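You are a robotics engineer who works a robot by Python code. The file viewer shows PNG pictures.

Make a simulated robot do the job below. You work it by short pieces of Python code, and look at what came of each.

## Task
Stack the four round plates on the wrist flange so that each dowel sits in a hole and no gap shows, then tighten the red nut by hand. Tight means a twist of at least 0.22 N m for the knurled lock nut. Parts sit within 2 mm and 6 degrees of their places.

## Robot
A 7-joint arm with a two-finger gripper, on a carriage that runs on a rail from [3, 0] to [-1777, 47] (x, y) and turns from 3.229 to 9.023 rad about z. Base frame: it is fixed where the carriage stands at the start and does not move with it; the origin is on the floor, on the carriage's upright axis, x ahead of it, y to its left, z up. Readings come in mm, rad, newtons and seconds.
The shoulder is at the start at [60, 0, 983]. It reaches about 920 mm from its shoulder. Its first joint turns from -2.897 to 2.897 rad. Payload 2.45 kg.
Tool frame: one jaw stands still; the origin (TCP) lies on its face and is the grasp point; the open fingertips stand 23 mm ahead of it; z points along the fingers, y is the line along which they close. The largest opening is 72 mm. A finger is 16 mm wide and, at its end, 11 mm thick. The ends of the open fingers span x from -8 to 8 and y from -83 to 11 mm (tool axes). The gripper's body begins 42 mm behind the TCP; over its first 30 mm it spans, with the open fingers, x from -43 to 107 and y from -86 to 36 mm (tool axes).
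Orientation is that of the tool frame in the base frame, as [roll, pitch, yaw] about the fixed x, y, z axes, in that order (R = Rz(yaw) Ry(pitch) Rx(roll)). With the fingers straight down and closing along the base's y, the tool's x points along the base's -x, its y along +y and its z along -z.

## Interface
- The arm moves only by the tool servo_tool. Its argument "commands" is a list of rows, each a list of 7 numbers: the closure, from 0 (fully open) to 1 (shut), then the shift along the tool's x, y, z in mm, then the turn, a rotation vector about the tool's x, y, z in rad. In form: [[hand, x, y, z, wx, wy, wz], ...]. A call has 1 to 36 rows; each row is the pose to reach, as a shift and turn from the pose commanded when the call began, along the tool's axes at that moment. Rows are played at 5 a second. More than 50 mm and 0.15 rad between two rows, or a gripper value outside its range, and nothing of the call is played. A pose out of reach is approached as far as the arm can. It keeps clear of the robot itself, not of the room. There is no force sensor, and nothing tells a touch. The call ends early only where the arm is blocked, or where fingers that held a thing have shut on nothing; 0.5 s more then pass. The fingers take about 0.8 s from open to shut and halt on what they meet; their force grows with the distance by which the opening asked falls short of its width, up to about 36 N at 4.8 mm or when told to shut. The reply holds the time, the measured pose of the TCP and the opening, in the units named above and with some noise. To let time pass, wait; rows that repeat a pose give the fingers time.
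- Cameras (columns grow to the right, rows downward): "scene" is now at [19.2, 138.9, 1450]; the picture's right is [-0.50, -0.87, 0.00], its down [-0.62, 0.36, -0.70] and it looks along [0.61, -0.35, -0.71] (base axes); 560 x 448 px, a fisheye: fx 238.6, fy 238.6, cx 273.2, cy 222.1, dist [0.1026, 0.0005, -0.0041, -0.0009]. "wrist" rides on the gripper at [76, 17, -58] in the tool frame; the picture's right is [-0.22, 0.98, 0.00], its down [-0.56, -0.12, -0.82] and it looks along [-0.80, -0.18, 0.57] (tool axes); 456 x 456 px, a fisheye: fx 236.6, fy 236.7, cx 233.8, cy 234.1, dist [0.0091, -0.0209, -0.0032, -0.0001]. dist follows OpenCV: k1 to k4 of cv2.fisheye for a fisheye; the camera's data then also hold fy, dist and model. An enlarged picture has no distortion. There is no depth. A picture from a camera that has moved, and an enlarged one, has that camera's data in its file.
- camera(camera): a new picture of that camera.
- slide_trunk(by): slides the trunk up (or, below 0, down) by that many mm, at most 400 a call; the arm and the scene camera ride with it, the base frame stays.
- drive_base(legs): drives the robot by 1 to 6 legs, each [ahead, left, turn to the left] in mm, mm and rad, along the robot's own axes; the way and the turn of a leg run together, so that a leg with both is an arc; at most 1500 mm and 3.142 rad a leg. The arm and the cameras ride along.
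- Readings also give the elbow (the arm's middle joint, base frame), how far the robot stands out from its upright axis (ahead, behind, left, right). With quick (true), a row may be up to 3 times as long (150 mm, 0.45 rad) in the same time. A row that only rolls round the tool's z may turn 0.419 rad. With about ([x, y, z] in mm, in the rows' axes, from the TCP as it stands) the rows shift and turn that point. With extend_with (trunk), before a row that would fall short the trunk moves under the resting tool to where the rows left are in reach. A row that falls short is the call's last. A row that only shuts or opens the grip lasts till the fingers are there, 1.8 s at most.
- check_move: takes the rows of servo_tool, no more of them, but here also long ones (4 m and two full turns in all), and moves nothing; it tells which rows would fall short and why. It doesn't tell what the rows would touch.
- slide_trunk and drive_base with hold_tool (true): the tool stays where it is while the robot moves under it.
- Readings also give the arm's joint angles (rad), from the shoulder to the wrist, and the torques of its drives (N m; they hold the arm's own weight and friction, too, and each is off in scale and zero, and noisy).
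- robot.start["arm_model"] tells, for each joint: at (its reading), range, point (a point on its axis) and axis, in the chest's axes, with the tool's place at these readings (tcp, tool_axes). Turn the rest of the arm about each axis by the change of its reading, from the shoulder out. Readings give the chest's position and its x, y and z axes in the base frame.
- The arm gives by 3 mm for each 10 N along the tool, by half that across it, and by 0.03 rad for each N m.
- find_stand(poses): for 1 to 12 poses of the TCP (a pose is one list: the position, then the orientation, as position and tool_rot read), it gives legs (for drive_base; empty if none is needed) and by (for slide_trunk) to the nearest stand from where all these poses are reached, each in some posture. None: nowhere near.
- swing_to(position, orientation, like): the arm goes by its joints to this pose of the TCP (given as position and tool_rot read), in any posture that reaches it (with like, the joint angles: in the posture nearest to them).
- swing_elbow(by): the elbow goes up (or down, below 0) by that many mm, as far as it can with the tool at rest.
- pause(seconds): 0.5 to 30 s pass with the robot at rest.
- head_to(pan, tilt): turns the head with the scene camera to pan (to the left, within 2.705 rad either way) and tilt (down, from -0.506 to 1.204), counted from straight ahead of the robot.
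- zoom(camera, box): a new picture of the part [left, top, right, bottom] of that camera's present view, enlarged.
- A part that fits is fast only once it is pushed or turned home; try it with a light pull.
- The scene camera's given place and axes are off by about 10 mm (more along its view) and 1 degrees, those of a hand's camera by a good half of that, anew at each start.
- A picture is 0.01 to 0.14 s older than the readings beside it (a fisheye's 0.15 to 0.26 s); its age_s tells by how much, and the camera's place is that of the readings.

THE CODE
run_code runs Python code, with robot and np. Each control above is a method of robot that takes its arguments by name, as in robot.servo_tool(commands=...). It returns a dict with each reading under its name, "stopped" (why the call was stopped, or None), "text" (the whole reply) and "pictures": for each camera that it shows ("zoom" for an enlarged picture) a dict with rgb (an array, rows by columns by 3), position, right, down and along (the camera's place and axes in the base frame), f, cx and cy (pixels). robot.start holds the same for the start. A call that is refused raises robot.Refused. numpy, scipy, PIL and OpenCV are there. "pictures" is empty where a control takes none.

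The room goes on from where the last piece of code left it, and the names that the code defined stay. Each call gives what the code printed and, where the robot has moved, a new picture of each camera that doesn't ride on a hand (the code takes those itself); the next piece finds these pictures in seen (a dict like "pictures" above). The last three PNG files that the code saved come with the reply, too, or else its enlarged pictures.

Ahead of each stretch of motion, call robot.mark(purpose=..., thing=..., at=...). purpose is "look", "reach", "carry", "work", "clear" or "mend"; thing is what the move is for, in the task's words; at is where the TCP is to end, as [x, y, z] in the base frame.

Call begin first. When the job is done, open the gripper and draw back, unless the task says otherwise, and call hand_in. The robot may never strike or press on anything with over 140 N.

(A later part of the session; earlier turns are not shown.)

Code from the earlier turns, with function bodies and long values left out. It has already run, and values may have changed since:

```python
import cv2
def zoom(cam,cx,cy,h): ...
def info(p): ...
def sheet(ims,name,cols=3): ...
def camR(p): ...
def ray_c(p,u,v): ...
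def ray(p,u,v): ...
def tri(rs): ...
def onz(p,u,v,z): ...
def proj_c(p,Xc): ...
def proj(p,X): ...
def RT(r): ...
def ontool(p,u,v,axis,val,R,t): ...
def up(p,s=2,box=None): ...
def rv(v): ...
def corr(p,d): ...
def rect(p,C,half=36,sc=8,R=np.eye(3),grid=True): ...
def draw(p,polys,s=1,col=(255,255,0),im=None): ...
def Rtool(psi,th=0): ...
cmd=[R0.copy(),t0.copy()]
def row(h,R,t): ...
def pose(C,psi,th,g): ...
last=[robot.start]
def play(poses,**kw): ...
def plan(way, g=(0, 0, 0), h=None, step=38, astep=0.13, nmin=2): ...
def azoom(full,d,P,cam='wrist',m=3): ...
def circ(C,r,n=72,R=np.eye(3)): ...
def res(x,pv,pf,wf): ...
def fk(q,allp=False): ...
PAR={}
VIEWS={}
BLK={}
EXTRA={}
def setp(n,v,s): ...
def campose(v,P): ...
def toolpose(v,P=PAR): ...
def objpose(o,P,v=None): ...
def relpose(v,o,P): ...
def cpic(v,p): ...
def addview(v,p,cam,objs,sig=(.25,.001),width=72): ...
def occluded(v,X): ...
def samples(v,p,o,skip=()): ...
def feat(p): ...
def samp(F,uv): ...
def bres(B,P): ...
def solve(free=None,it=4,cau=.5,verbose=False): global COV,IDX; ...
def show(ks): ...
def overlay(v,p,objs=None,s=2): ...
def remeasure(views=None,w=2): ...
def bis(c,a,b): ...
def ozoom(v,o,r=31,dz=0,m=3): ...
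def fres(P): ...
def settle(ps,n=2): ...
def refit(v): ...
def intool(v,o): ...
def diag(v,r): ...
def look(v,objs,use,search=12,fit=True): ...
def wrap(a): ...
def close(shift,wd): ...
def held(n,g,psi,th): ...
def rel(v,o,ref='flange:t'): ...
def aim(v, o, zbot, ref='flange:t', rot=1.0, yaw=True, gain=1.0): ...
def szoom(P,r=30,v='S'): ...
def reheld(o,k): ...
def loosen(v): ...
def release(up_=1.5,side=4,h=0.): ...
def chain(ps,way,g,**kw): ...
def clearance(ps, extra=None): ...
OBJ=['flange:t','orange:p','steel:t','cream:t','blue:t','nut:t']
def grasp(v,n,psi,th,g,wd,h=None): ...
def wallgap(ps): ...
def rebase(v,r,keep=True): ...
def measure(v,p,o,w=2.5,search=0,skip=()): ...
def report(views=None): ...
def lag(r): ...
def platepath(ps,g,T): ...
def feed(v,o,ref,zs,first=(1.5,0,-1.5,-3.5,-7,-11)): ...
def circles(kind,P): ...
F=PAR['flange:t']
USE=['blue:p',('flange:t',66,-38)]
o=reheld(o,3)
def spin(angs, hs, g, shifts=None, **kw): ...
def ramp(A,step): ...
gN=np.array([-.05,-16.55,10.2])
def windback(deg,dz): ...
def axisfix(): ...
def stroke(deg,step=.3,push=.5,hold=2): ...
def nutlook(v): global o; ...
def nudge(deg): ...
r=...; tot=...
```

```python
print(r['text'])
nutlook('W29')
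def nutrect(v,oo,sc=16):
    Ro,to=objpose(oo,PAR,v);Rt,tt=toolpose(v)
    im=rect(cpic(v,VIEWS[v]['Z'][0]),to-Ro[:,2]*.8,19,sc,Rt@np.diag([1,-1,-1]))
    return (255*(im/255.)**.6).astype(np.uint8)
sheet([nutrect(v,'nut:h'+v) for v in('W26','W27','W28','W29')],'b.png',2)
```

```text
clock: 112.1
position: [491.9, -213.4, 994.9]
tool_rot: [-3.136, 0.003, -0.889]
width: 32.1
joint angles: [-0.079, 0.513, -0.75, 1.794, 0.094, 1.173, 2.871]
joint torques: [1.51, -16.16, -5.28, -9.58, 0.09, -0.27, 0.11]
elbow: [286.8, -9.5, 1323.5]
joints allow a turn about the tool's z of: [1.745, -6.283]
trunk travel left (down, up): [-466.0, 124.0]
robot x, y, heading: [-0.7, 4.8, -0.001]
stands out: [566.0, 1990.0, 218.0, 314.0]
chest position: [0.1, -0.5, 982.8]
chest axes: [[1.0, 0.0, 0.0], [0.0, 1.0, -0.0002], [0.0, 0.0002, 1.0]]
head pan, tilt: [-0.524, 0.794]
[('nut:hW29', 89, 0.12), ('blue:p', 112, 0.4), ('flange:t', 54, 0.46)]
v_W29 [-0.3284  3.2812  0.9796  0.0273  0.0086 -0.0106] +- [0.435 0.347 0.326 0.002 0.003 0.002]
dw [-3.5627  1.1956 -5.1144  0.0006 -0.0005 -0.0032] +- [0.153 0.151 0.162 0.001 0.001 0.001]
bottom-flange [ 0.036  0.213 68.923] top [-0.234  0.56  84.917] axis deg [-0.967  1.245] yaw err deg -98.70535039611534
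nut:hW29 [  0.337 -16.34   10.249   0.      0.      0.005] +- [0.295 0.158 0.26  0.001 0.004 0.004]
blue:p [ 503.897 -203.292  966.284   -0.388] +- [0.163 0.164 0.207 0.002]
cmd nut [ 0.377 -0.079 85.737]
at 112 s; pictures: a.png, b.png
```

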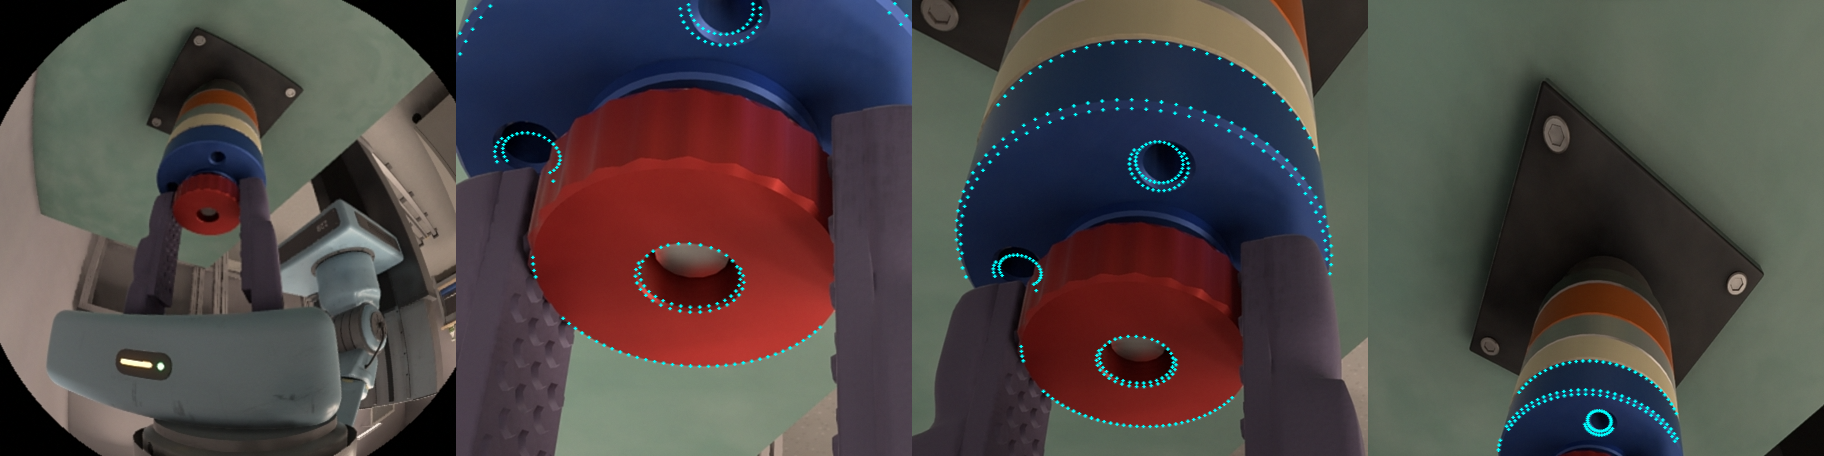

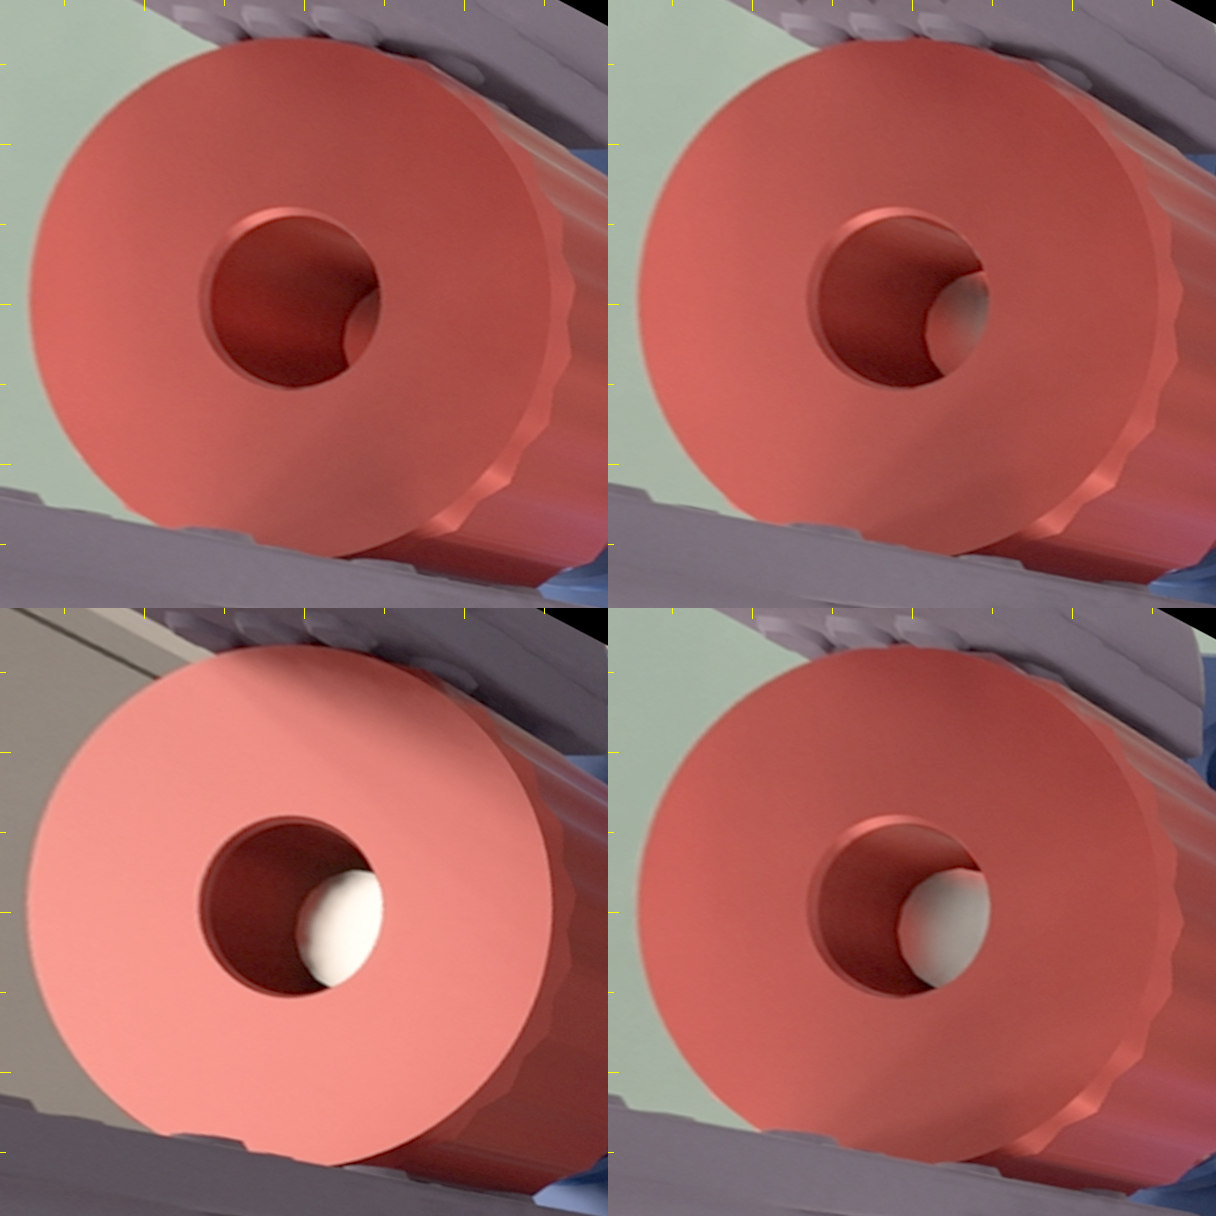

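```python
for k in [k for k in BLK if k[0]=='W29' and not k[2].startswith('nut')]: del BLK[k]
solve()
def phase(v,oo):
    # angle of the knurl ridges, in the hand and in the room (deg, modulo 15, counter-clockwise from above)
    Ro,to=objpose(oo,PAR,v);Rt,tt=toolpose(v);p=cpic(v,VIEWS[v]['Z'][0]);Fi=feat(VIEWS[v]['Z'][0])
    a=np.radians(np.arange(-65,25,.25));u=np.c_[np.cos(a),-np.sin(a),0*a]@Rt.T
    zs=np.arange(-13,1,.05);P=to+16.7*u[None]+zs[:,None,None]*Ro[:,2]
    im=samp(Fi,proj(p,P.reshape(-1,3)).reshape(len(zs),len(a),2))
    red=np.clip((im[...,0]-im[...,2])/(im[...,0]+im[...,2]+1)*2+.5,0,1);e=red[:110].sum(0)
    e=e-np.polyval(np.polyfit(a,e,3),a);c=(e*np.exp(24j*a)).sum();ph=np.degrees(np.angle(c))/24
    psi=np.degrees(np.arctan2(Rt[1,0],Rt[0,0]))
    print(v,'ridge in hand %.2f in room %.2f psi %.2f strength %.1f'%(ph,(ph+psi)%15,psi,abs(c)/len(a)))
    return (255*(im[::-1].clip(0,255)/255.)**.6).astype(np.uint8)
for v in('W25','W26','W27','W28','W29'): phase(v,'nut:h'+v)
r=nudge(5);tot+=5;print('twist',r['joint torques'][6]+.14)
r=robot.pause(seconds=.5);last[0]=r;print(r['joint torques'],r['joint angles'],r['width'])
nutlook('W30')
sheet([phase(v,'nut:h'+v) for v in('W27','W28','W29','W30')],'b.png',1)
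```

```text
W25 ridge in hand 2.61 in room 13.15 psi -34.45 strength 1.7
W26 ridge in hand 3.74 in room 13.71 psi -50.03 strength 1.6
W27 ridge in hand 2.76 in room 12.96 psi -49.81 strength 1.4
W28 ridge in hand 3.35 in room 13.05 psi 39.70 strength 1.5
W29 ridge in hand -2.76 in room 6.36 psi -50.87 strength 1.2
1 rows; stopped None t 112.6 pos [491.3, -211.9, 996.2] lag [ 0.48  0.04 -0.78] [ 0.004 -0.002  0.01 ] w 32.1
  q [-0.14, 0.539, -0.843, 1.799, 0.145, 1.197, 2.896] tau [1.03, -16.26, -4.84, -9.44, 0.47, 0.2, 0.14]
twist 0.28
[0.9, -15.97, -5.09, -8.94, 0.02, 0.28, 0.1] [-0.14, 0.539, -0.843, 1.799, 0.145, 1.197, 2.899] 32.1
[('nut:hW30', 86, 0.12), ('blue:p', 146, 0.25), ('flange:t', 96, 0.38)]
v_W30 [ 0.1964  0.4379 -0.4943 -0.0002  0.0019 -0.0016] +- [0.337 0.304 0.28  0.002 0.002 0.002]
dw [-3.5669  1.1899 -5.1179  0.0005 -0.0005 -0.0032] +- [0.15  0.148 0.159 0.001 0.001 0.001]
bottom-flange [ 0.026 -0.045 69.975] top [ 0.008 -0.036 85.975] axis deg [-0.064  0.032] yaw err deg -104.38986294719136
nut:hW30 [  0.121 -16.225  10.284   0.      0.      0.007] +- [0.299 0.158 0.26  0.001 0.004 0.004]
blue:p [ 503.891 -203.259  966.304   -0.388] +- [0.162 0.163 0.204 0.002]
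cmd nut [ 0.124  0.032 85.681]
W27 ridge in hand 2.77 in room 12.96 psi -49.81 strength 1.4
W28 ridge in hand 3.35 in room 13.04 psi 39.70 strength 1.5
W29 ridge in hand -2.76 in room 6.36 psi -50.87 strength 1.2
W30 ridge in hand -0.16 in room 4.02 psi -55.82 strength 1.2
at 113 s; pictures: scene, a.png, b.png
```

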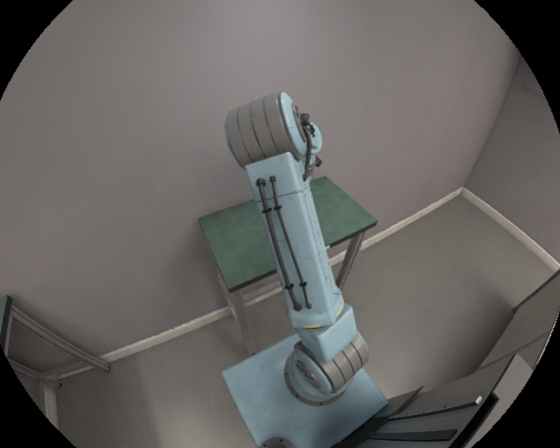

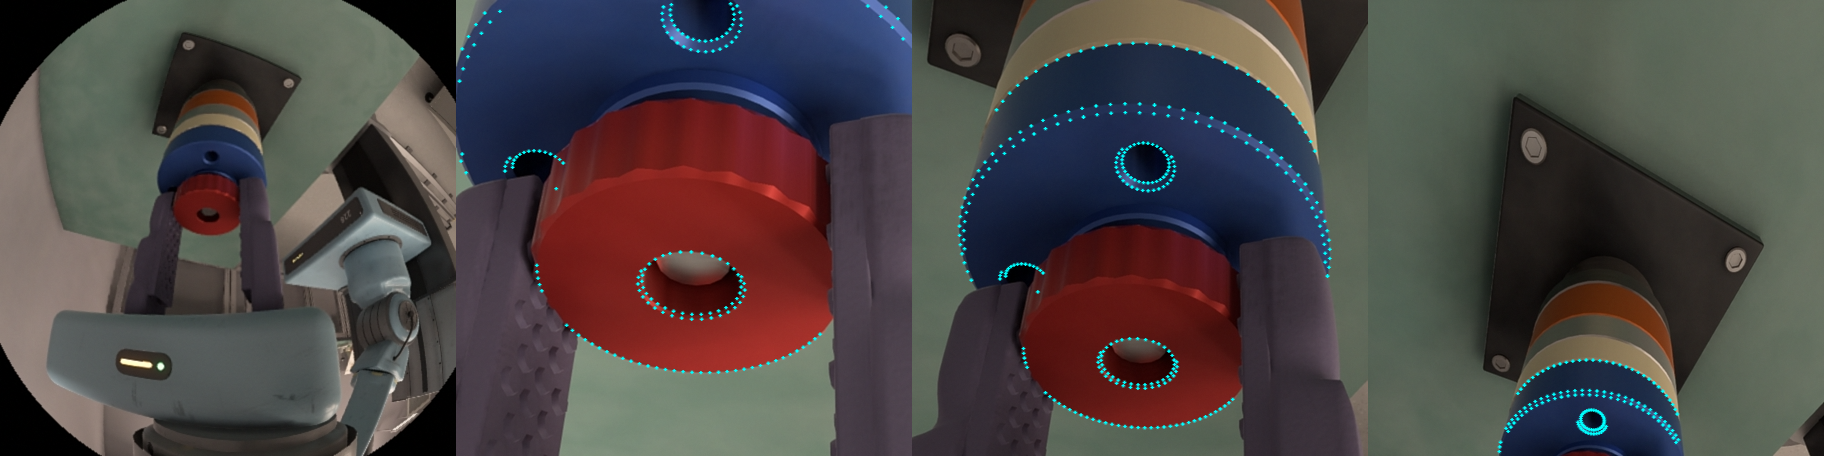

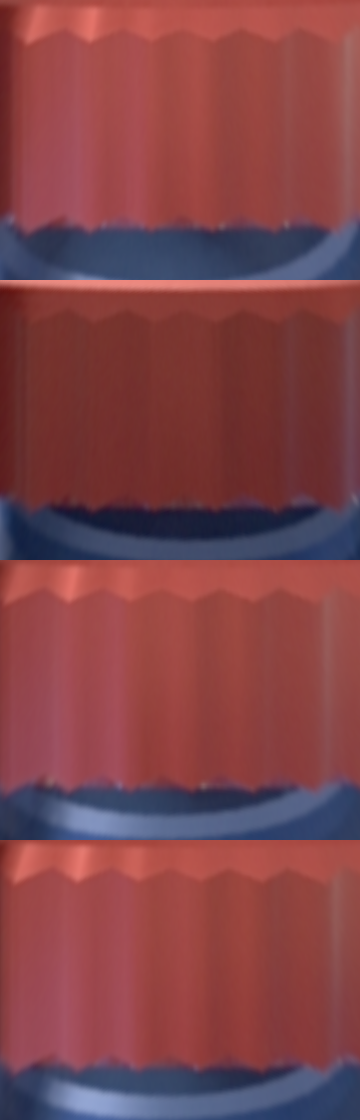

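```python
def nudge(deg):
    a=np.radians(deg);return spin([a,a,a],1,gN)
r=nudge(8);tot+=8;print('twist',r['joint torques'][6]+.14)
nutlook('W31');phase('W31',o);
```

```text
3 rows; stopped None t 113.8 pos [490.0, -210.2, 995.1] lag [-0.18  0.4   0.59] [ 0.001 -0.001  0.011] w 32.1
  q [-0.209, 0.578, -0.953, 1.808, 0.206, 1.227, 2.96] tau [1.13, -15.71, -5.82, -8.78, 0.04, 0.33, 0.26]
twist 0.4
[('nut:hW31', 89, 0.12), ('blue:p', 132, 0.24), ('flange:t', 95, 0.26)]
v_W31 [-0.6875 -0.7082 -0.3259 -0.0015  0.0053 -0.0049] +- [0.342 0.295 0.281 0.002 0.002 0.002]
dw [-3.5714  1.1819 -5.1085  0.0005 -0.0005 -0.0032] +- [0.148 0.145 0.157 0.001 0.001 0.001]
bottom-flange [ 0.021 -0.154 70.032] top [ 0.037 -0.134 86.032] axis deg [0.058 0.071] yaw err deg -111.86926171172001
nut:hW31 [  0.236 -16.165  10.073   0.      0.001   0.006] +- [0.302 0.156 0.26  0.001 0.004 0.004]
blue:p [ 503.887 -203.252  966.294   -0.388] +- [0.159 0.161 0.201 0.002]
cmd nut [ 0.077 -0.071 85.892]
W31 ridge in hand 0.93 in room 12.62 psi -63.30 strength 1.4
at 114 s; pictures: scene, a.png
```

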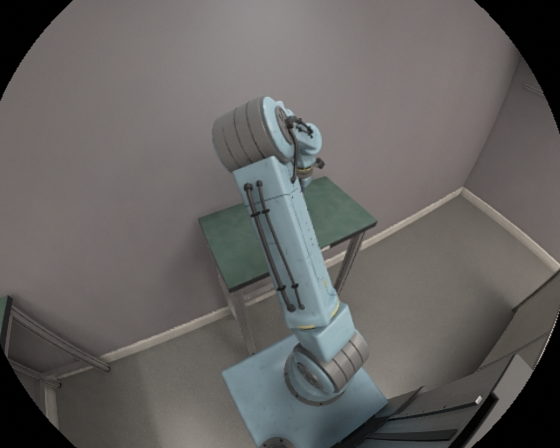

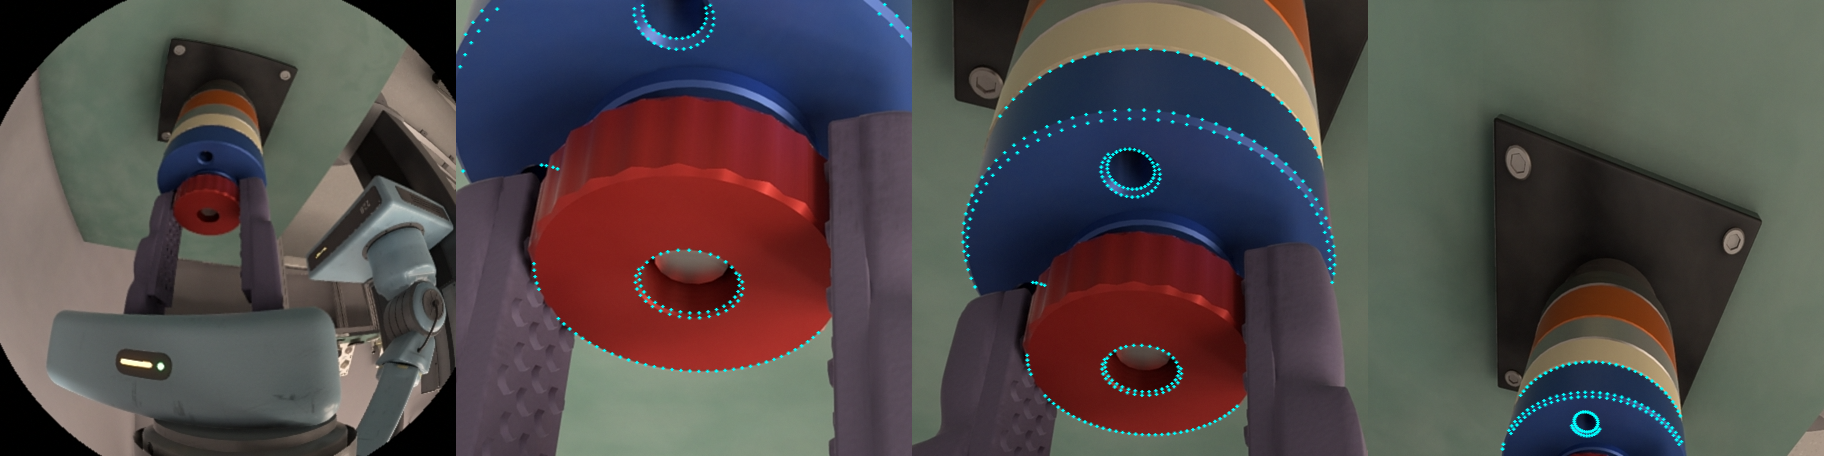

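```python
R,t=cmd[0].copy(),cmd[1].copy()
r=play([(1.,R,t+[0,0,3])]*2);print('lag',lag(r))
assert lag(r)[2]<-1.5
ps=release(up_=0,side=5,h=1-50/72)[1:];R,t=ps[-1][1:]
end=pose([470,-275,1085],20,0,gN)
robot.mark(purpose='clear',thing='red nut',at=end[1].round(0).tolist())
ps=chain(ps,[(R,t+[0,0,35]),end],gN,h=0.);print(clearance(ps),wallgap(ps))
r=play(settle(ps))
Ro,to=objpose(o,PAR,'W31');setp('nut:p',np.r_[to,0],[1,1,3,.001])
look('W32',OBJ+['nut:p'],['nut:p','blue:p',('flange:t',66,-38)],search=20)
print(PAR['nut:p'][:3]-PAR['flange:t'][:3],PAR['blue:p'][:3]-PAR['flange:t'][:3])
G=szoom([504,-204,930]);G2=szoom([504,-204,930],250);sheet([G,G2],'b.png',2)
```

```text
2 rows; stopped None t 114.3 pos [490.0, -210.1, 995.1] err [ 0.42  0.26 -3.17] [0.001 0.003 0.006] w 32.1
  q [-0.227, 0.588, -0.984, 1.806, 0.218, 1.243, 2.943] tau [0.28, -17.85, -6.65, -10.47, 0.4, 0.14, 0.13] chest [0.8, 0.2, 983.6]
lag [ 0.671  0.369 -1.728]
[12. 16. 18. 32. 42. 52. 61. 70. 75. 79. 81. 83. 86. 91. 95. 97.] [126. 130. 130. 130. 132. 136. 132. 124. 118. 114. 112. 113. 112. 112. 113. 114.]
18 rows; stopped None t 118.3 pos [476.0, -291.6, 1095.1] err [ 0.29 -1.07 -0.1 ] [-0.001  0.002 -0.005] w 71.4
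  q [0.101, 0.473, -0.757, 1.511, -0.119, 1.534, 1.45] tau [0.19, -16.64, -3.63, -9.33, 0.25, 0.13, -0.15] chest [0.5, 0.2, 983.7]
[('nut:p', 96, 0.39), ('blue:p', 229, 0.18), ('flange:t', 96, 0.13)]
v_W32 [ 0.1817 -0.133   0.3224 -0.0003  0.0021  0.0011] +- [0.358 0.345 0.33  0.002 0.002 0.002]
dw [-3.5712  1.1748 -5.0996  0.0005 -0.0004 -0.0032] +- [0.147 0.144 0.155 0.001 0.001 0.001]
[ 0.257 -0.398 86.845] [-0.29   0.15  66.924]
at 118 s; pictures: scene, a.png, b.png
```

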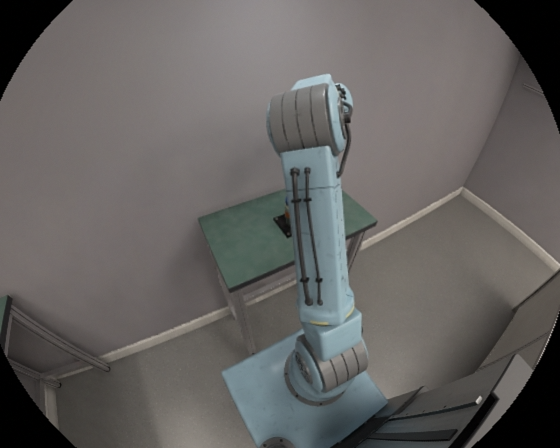

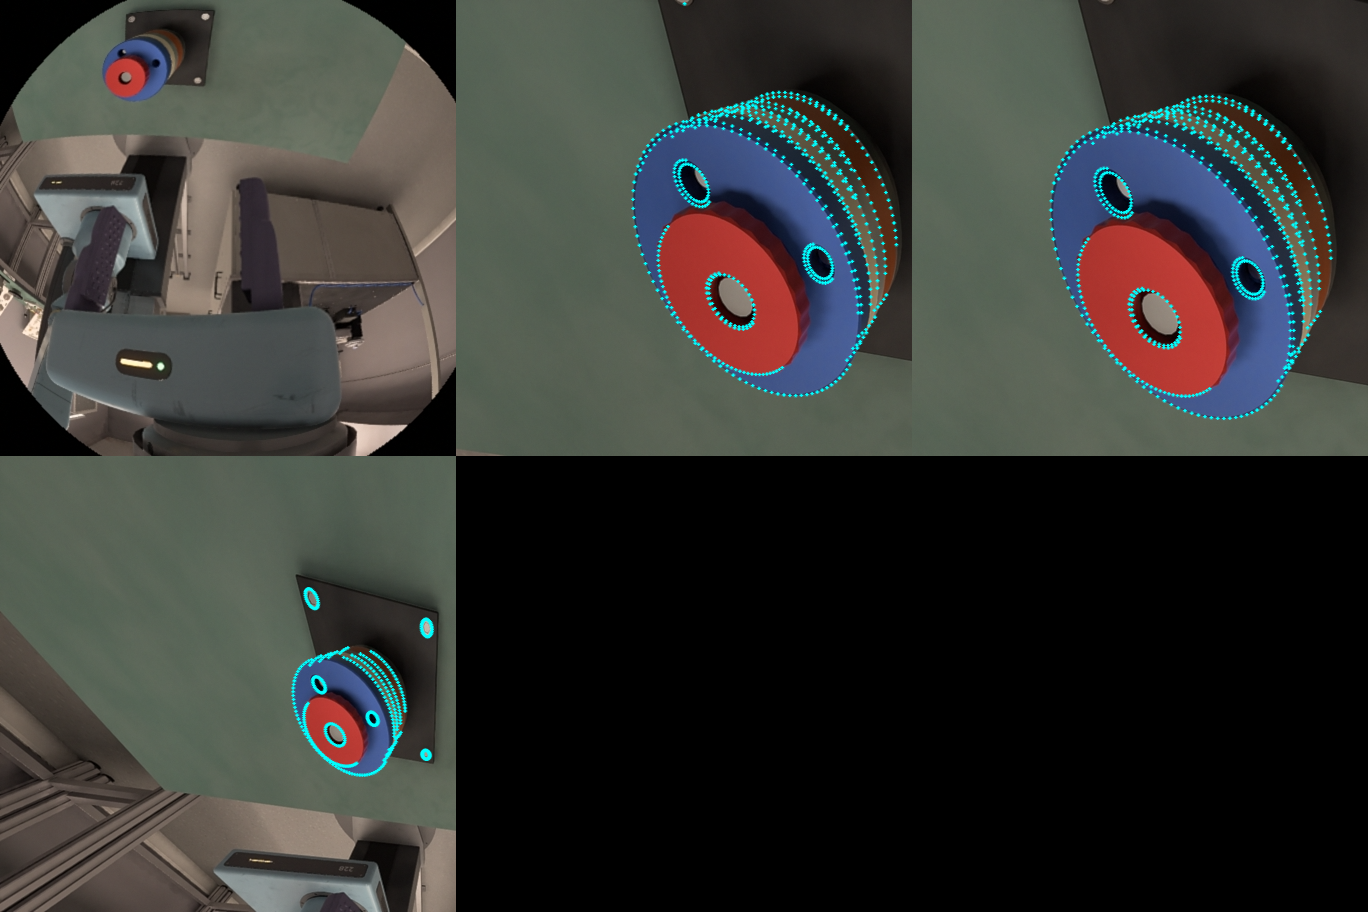

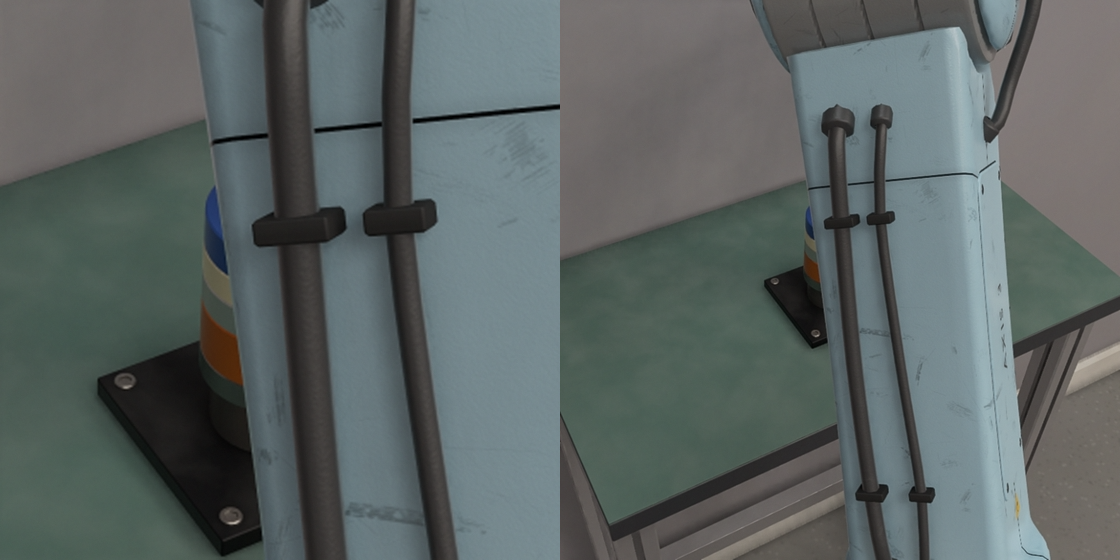

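```python
F=PAR['flange:t'];EXTRA['nutax']=(lambda P:(P['nut:p'][:2]-P['flange:t'][:2])/.02,['nut:p','flange:t'])
z=zoom('wrist',128,76,16);measure('W32',z,'nut:p',3,3);measure('W32',z,'flange:t',3,3);solve();remeasure(['W32']);solve()
print(PAR['nut:p'][:3]-PAR['flange:t'][:3])
im=np.ascontiguousarray(rect(cpic('W32',z),PAR['nut:p'][:3]-[0,0,.8],24,18));n=im.shape[0]
im=(255*(im/255.)**.6).astype(np.uint8)
for a in np.radians(12.6+15*np.arange(24)):
    cv2.line(im,(int(n/2+18*14.5*np.cos(a)),int(n/2-18*14.5*np.sin(a))),(int(n/2+18*16*np.cos(a)),int(n/2-18*16*np.sin(a))),(0,255,255),1)
Ro,to=objpose(o,PAR,'W31');i2=(255*(rect(cpic('W31',VIEWS['W31']['Z'][0]),to-[0,0,.8],24,18)/255.)**.6).astype(np.uint8)
for a in np.radians(12.6+15*np.arange(24)):
    cv2.line(i2,(int(n/2+18*14.5*np.cos(a)),int(n/2-18*14.5*np.sin(a))),(int(n/2+18*16*np.cos(a)),int(n/2-18*16*np.sin(a))),(0,255,255),1)
sheet([i2,im],'a.png',2)
```

```text
[-0.    -0.001 86.028]
at 118 s; pictures: a.png
```

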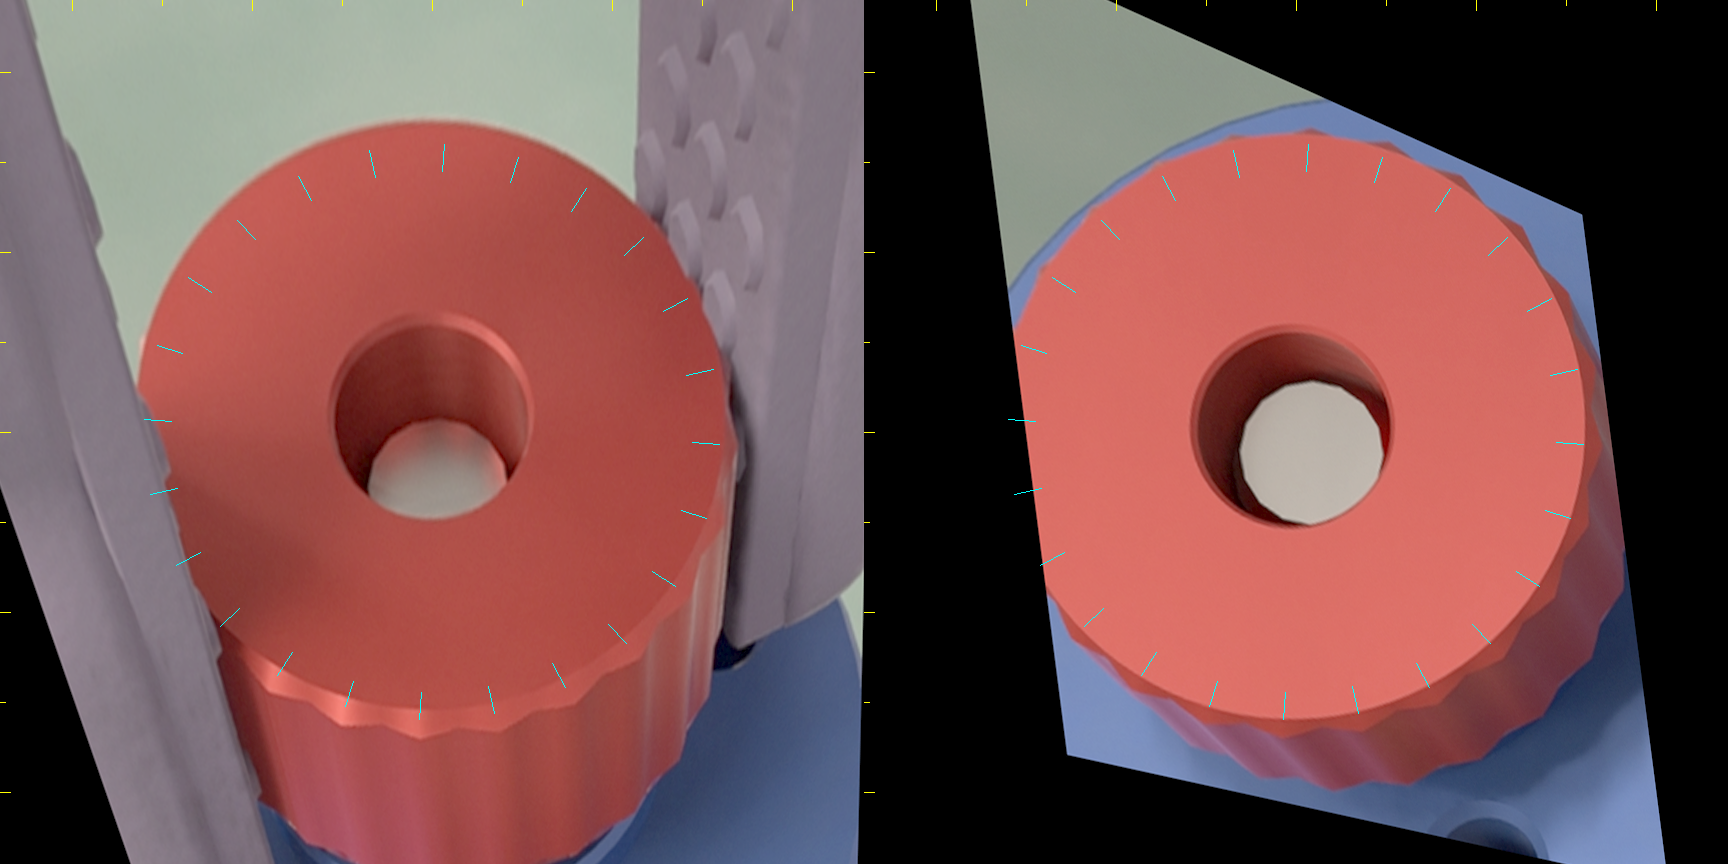

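Request:
hand_in()

```text
Handed in.
```

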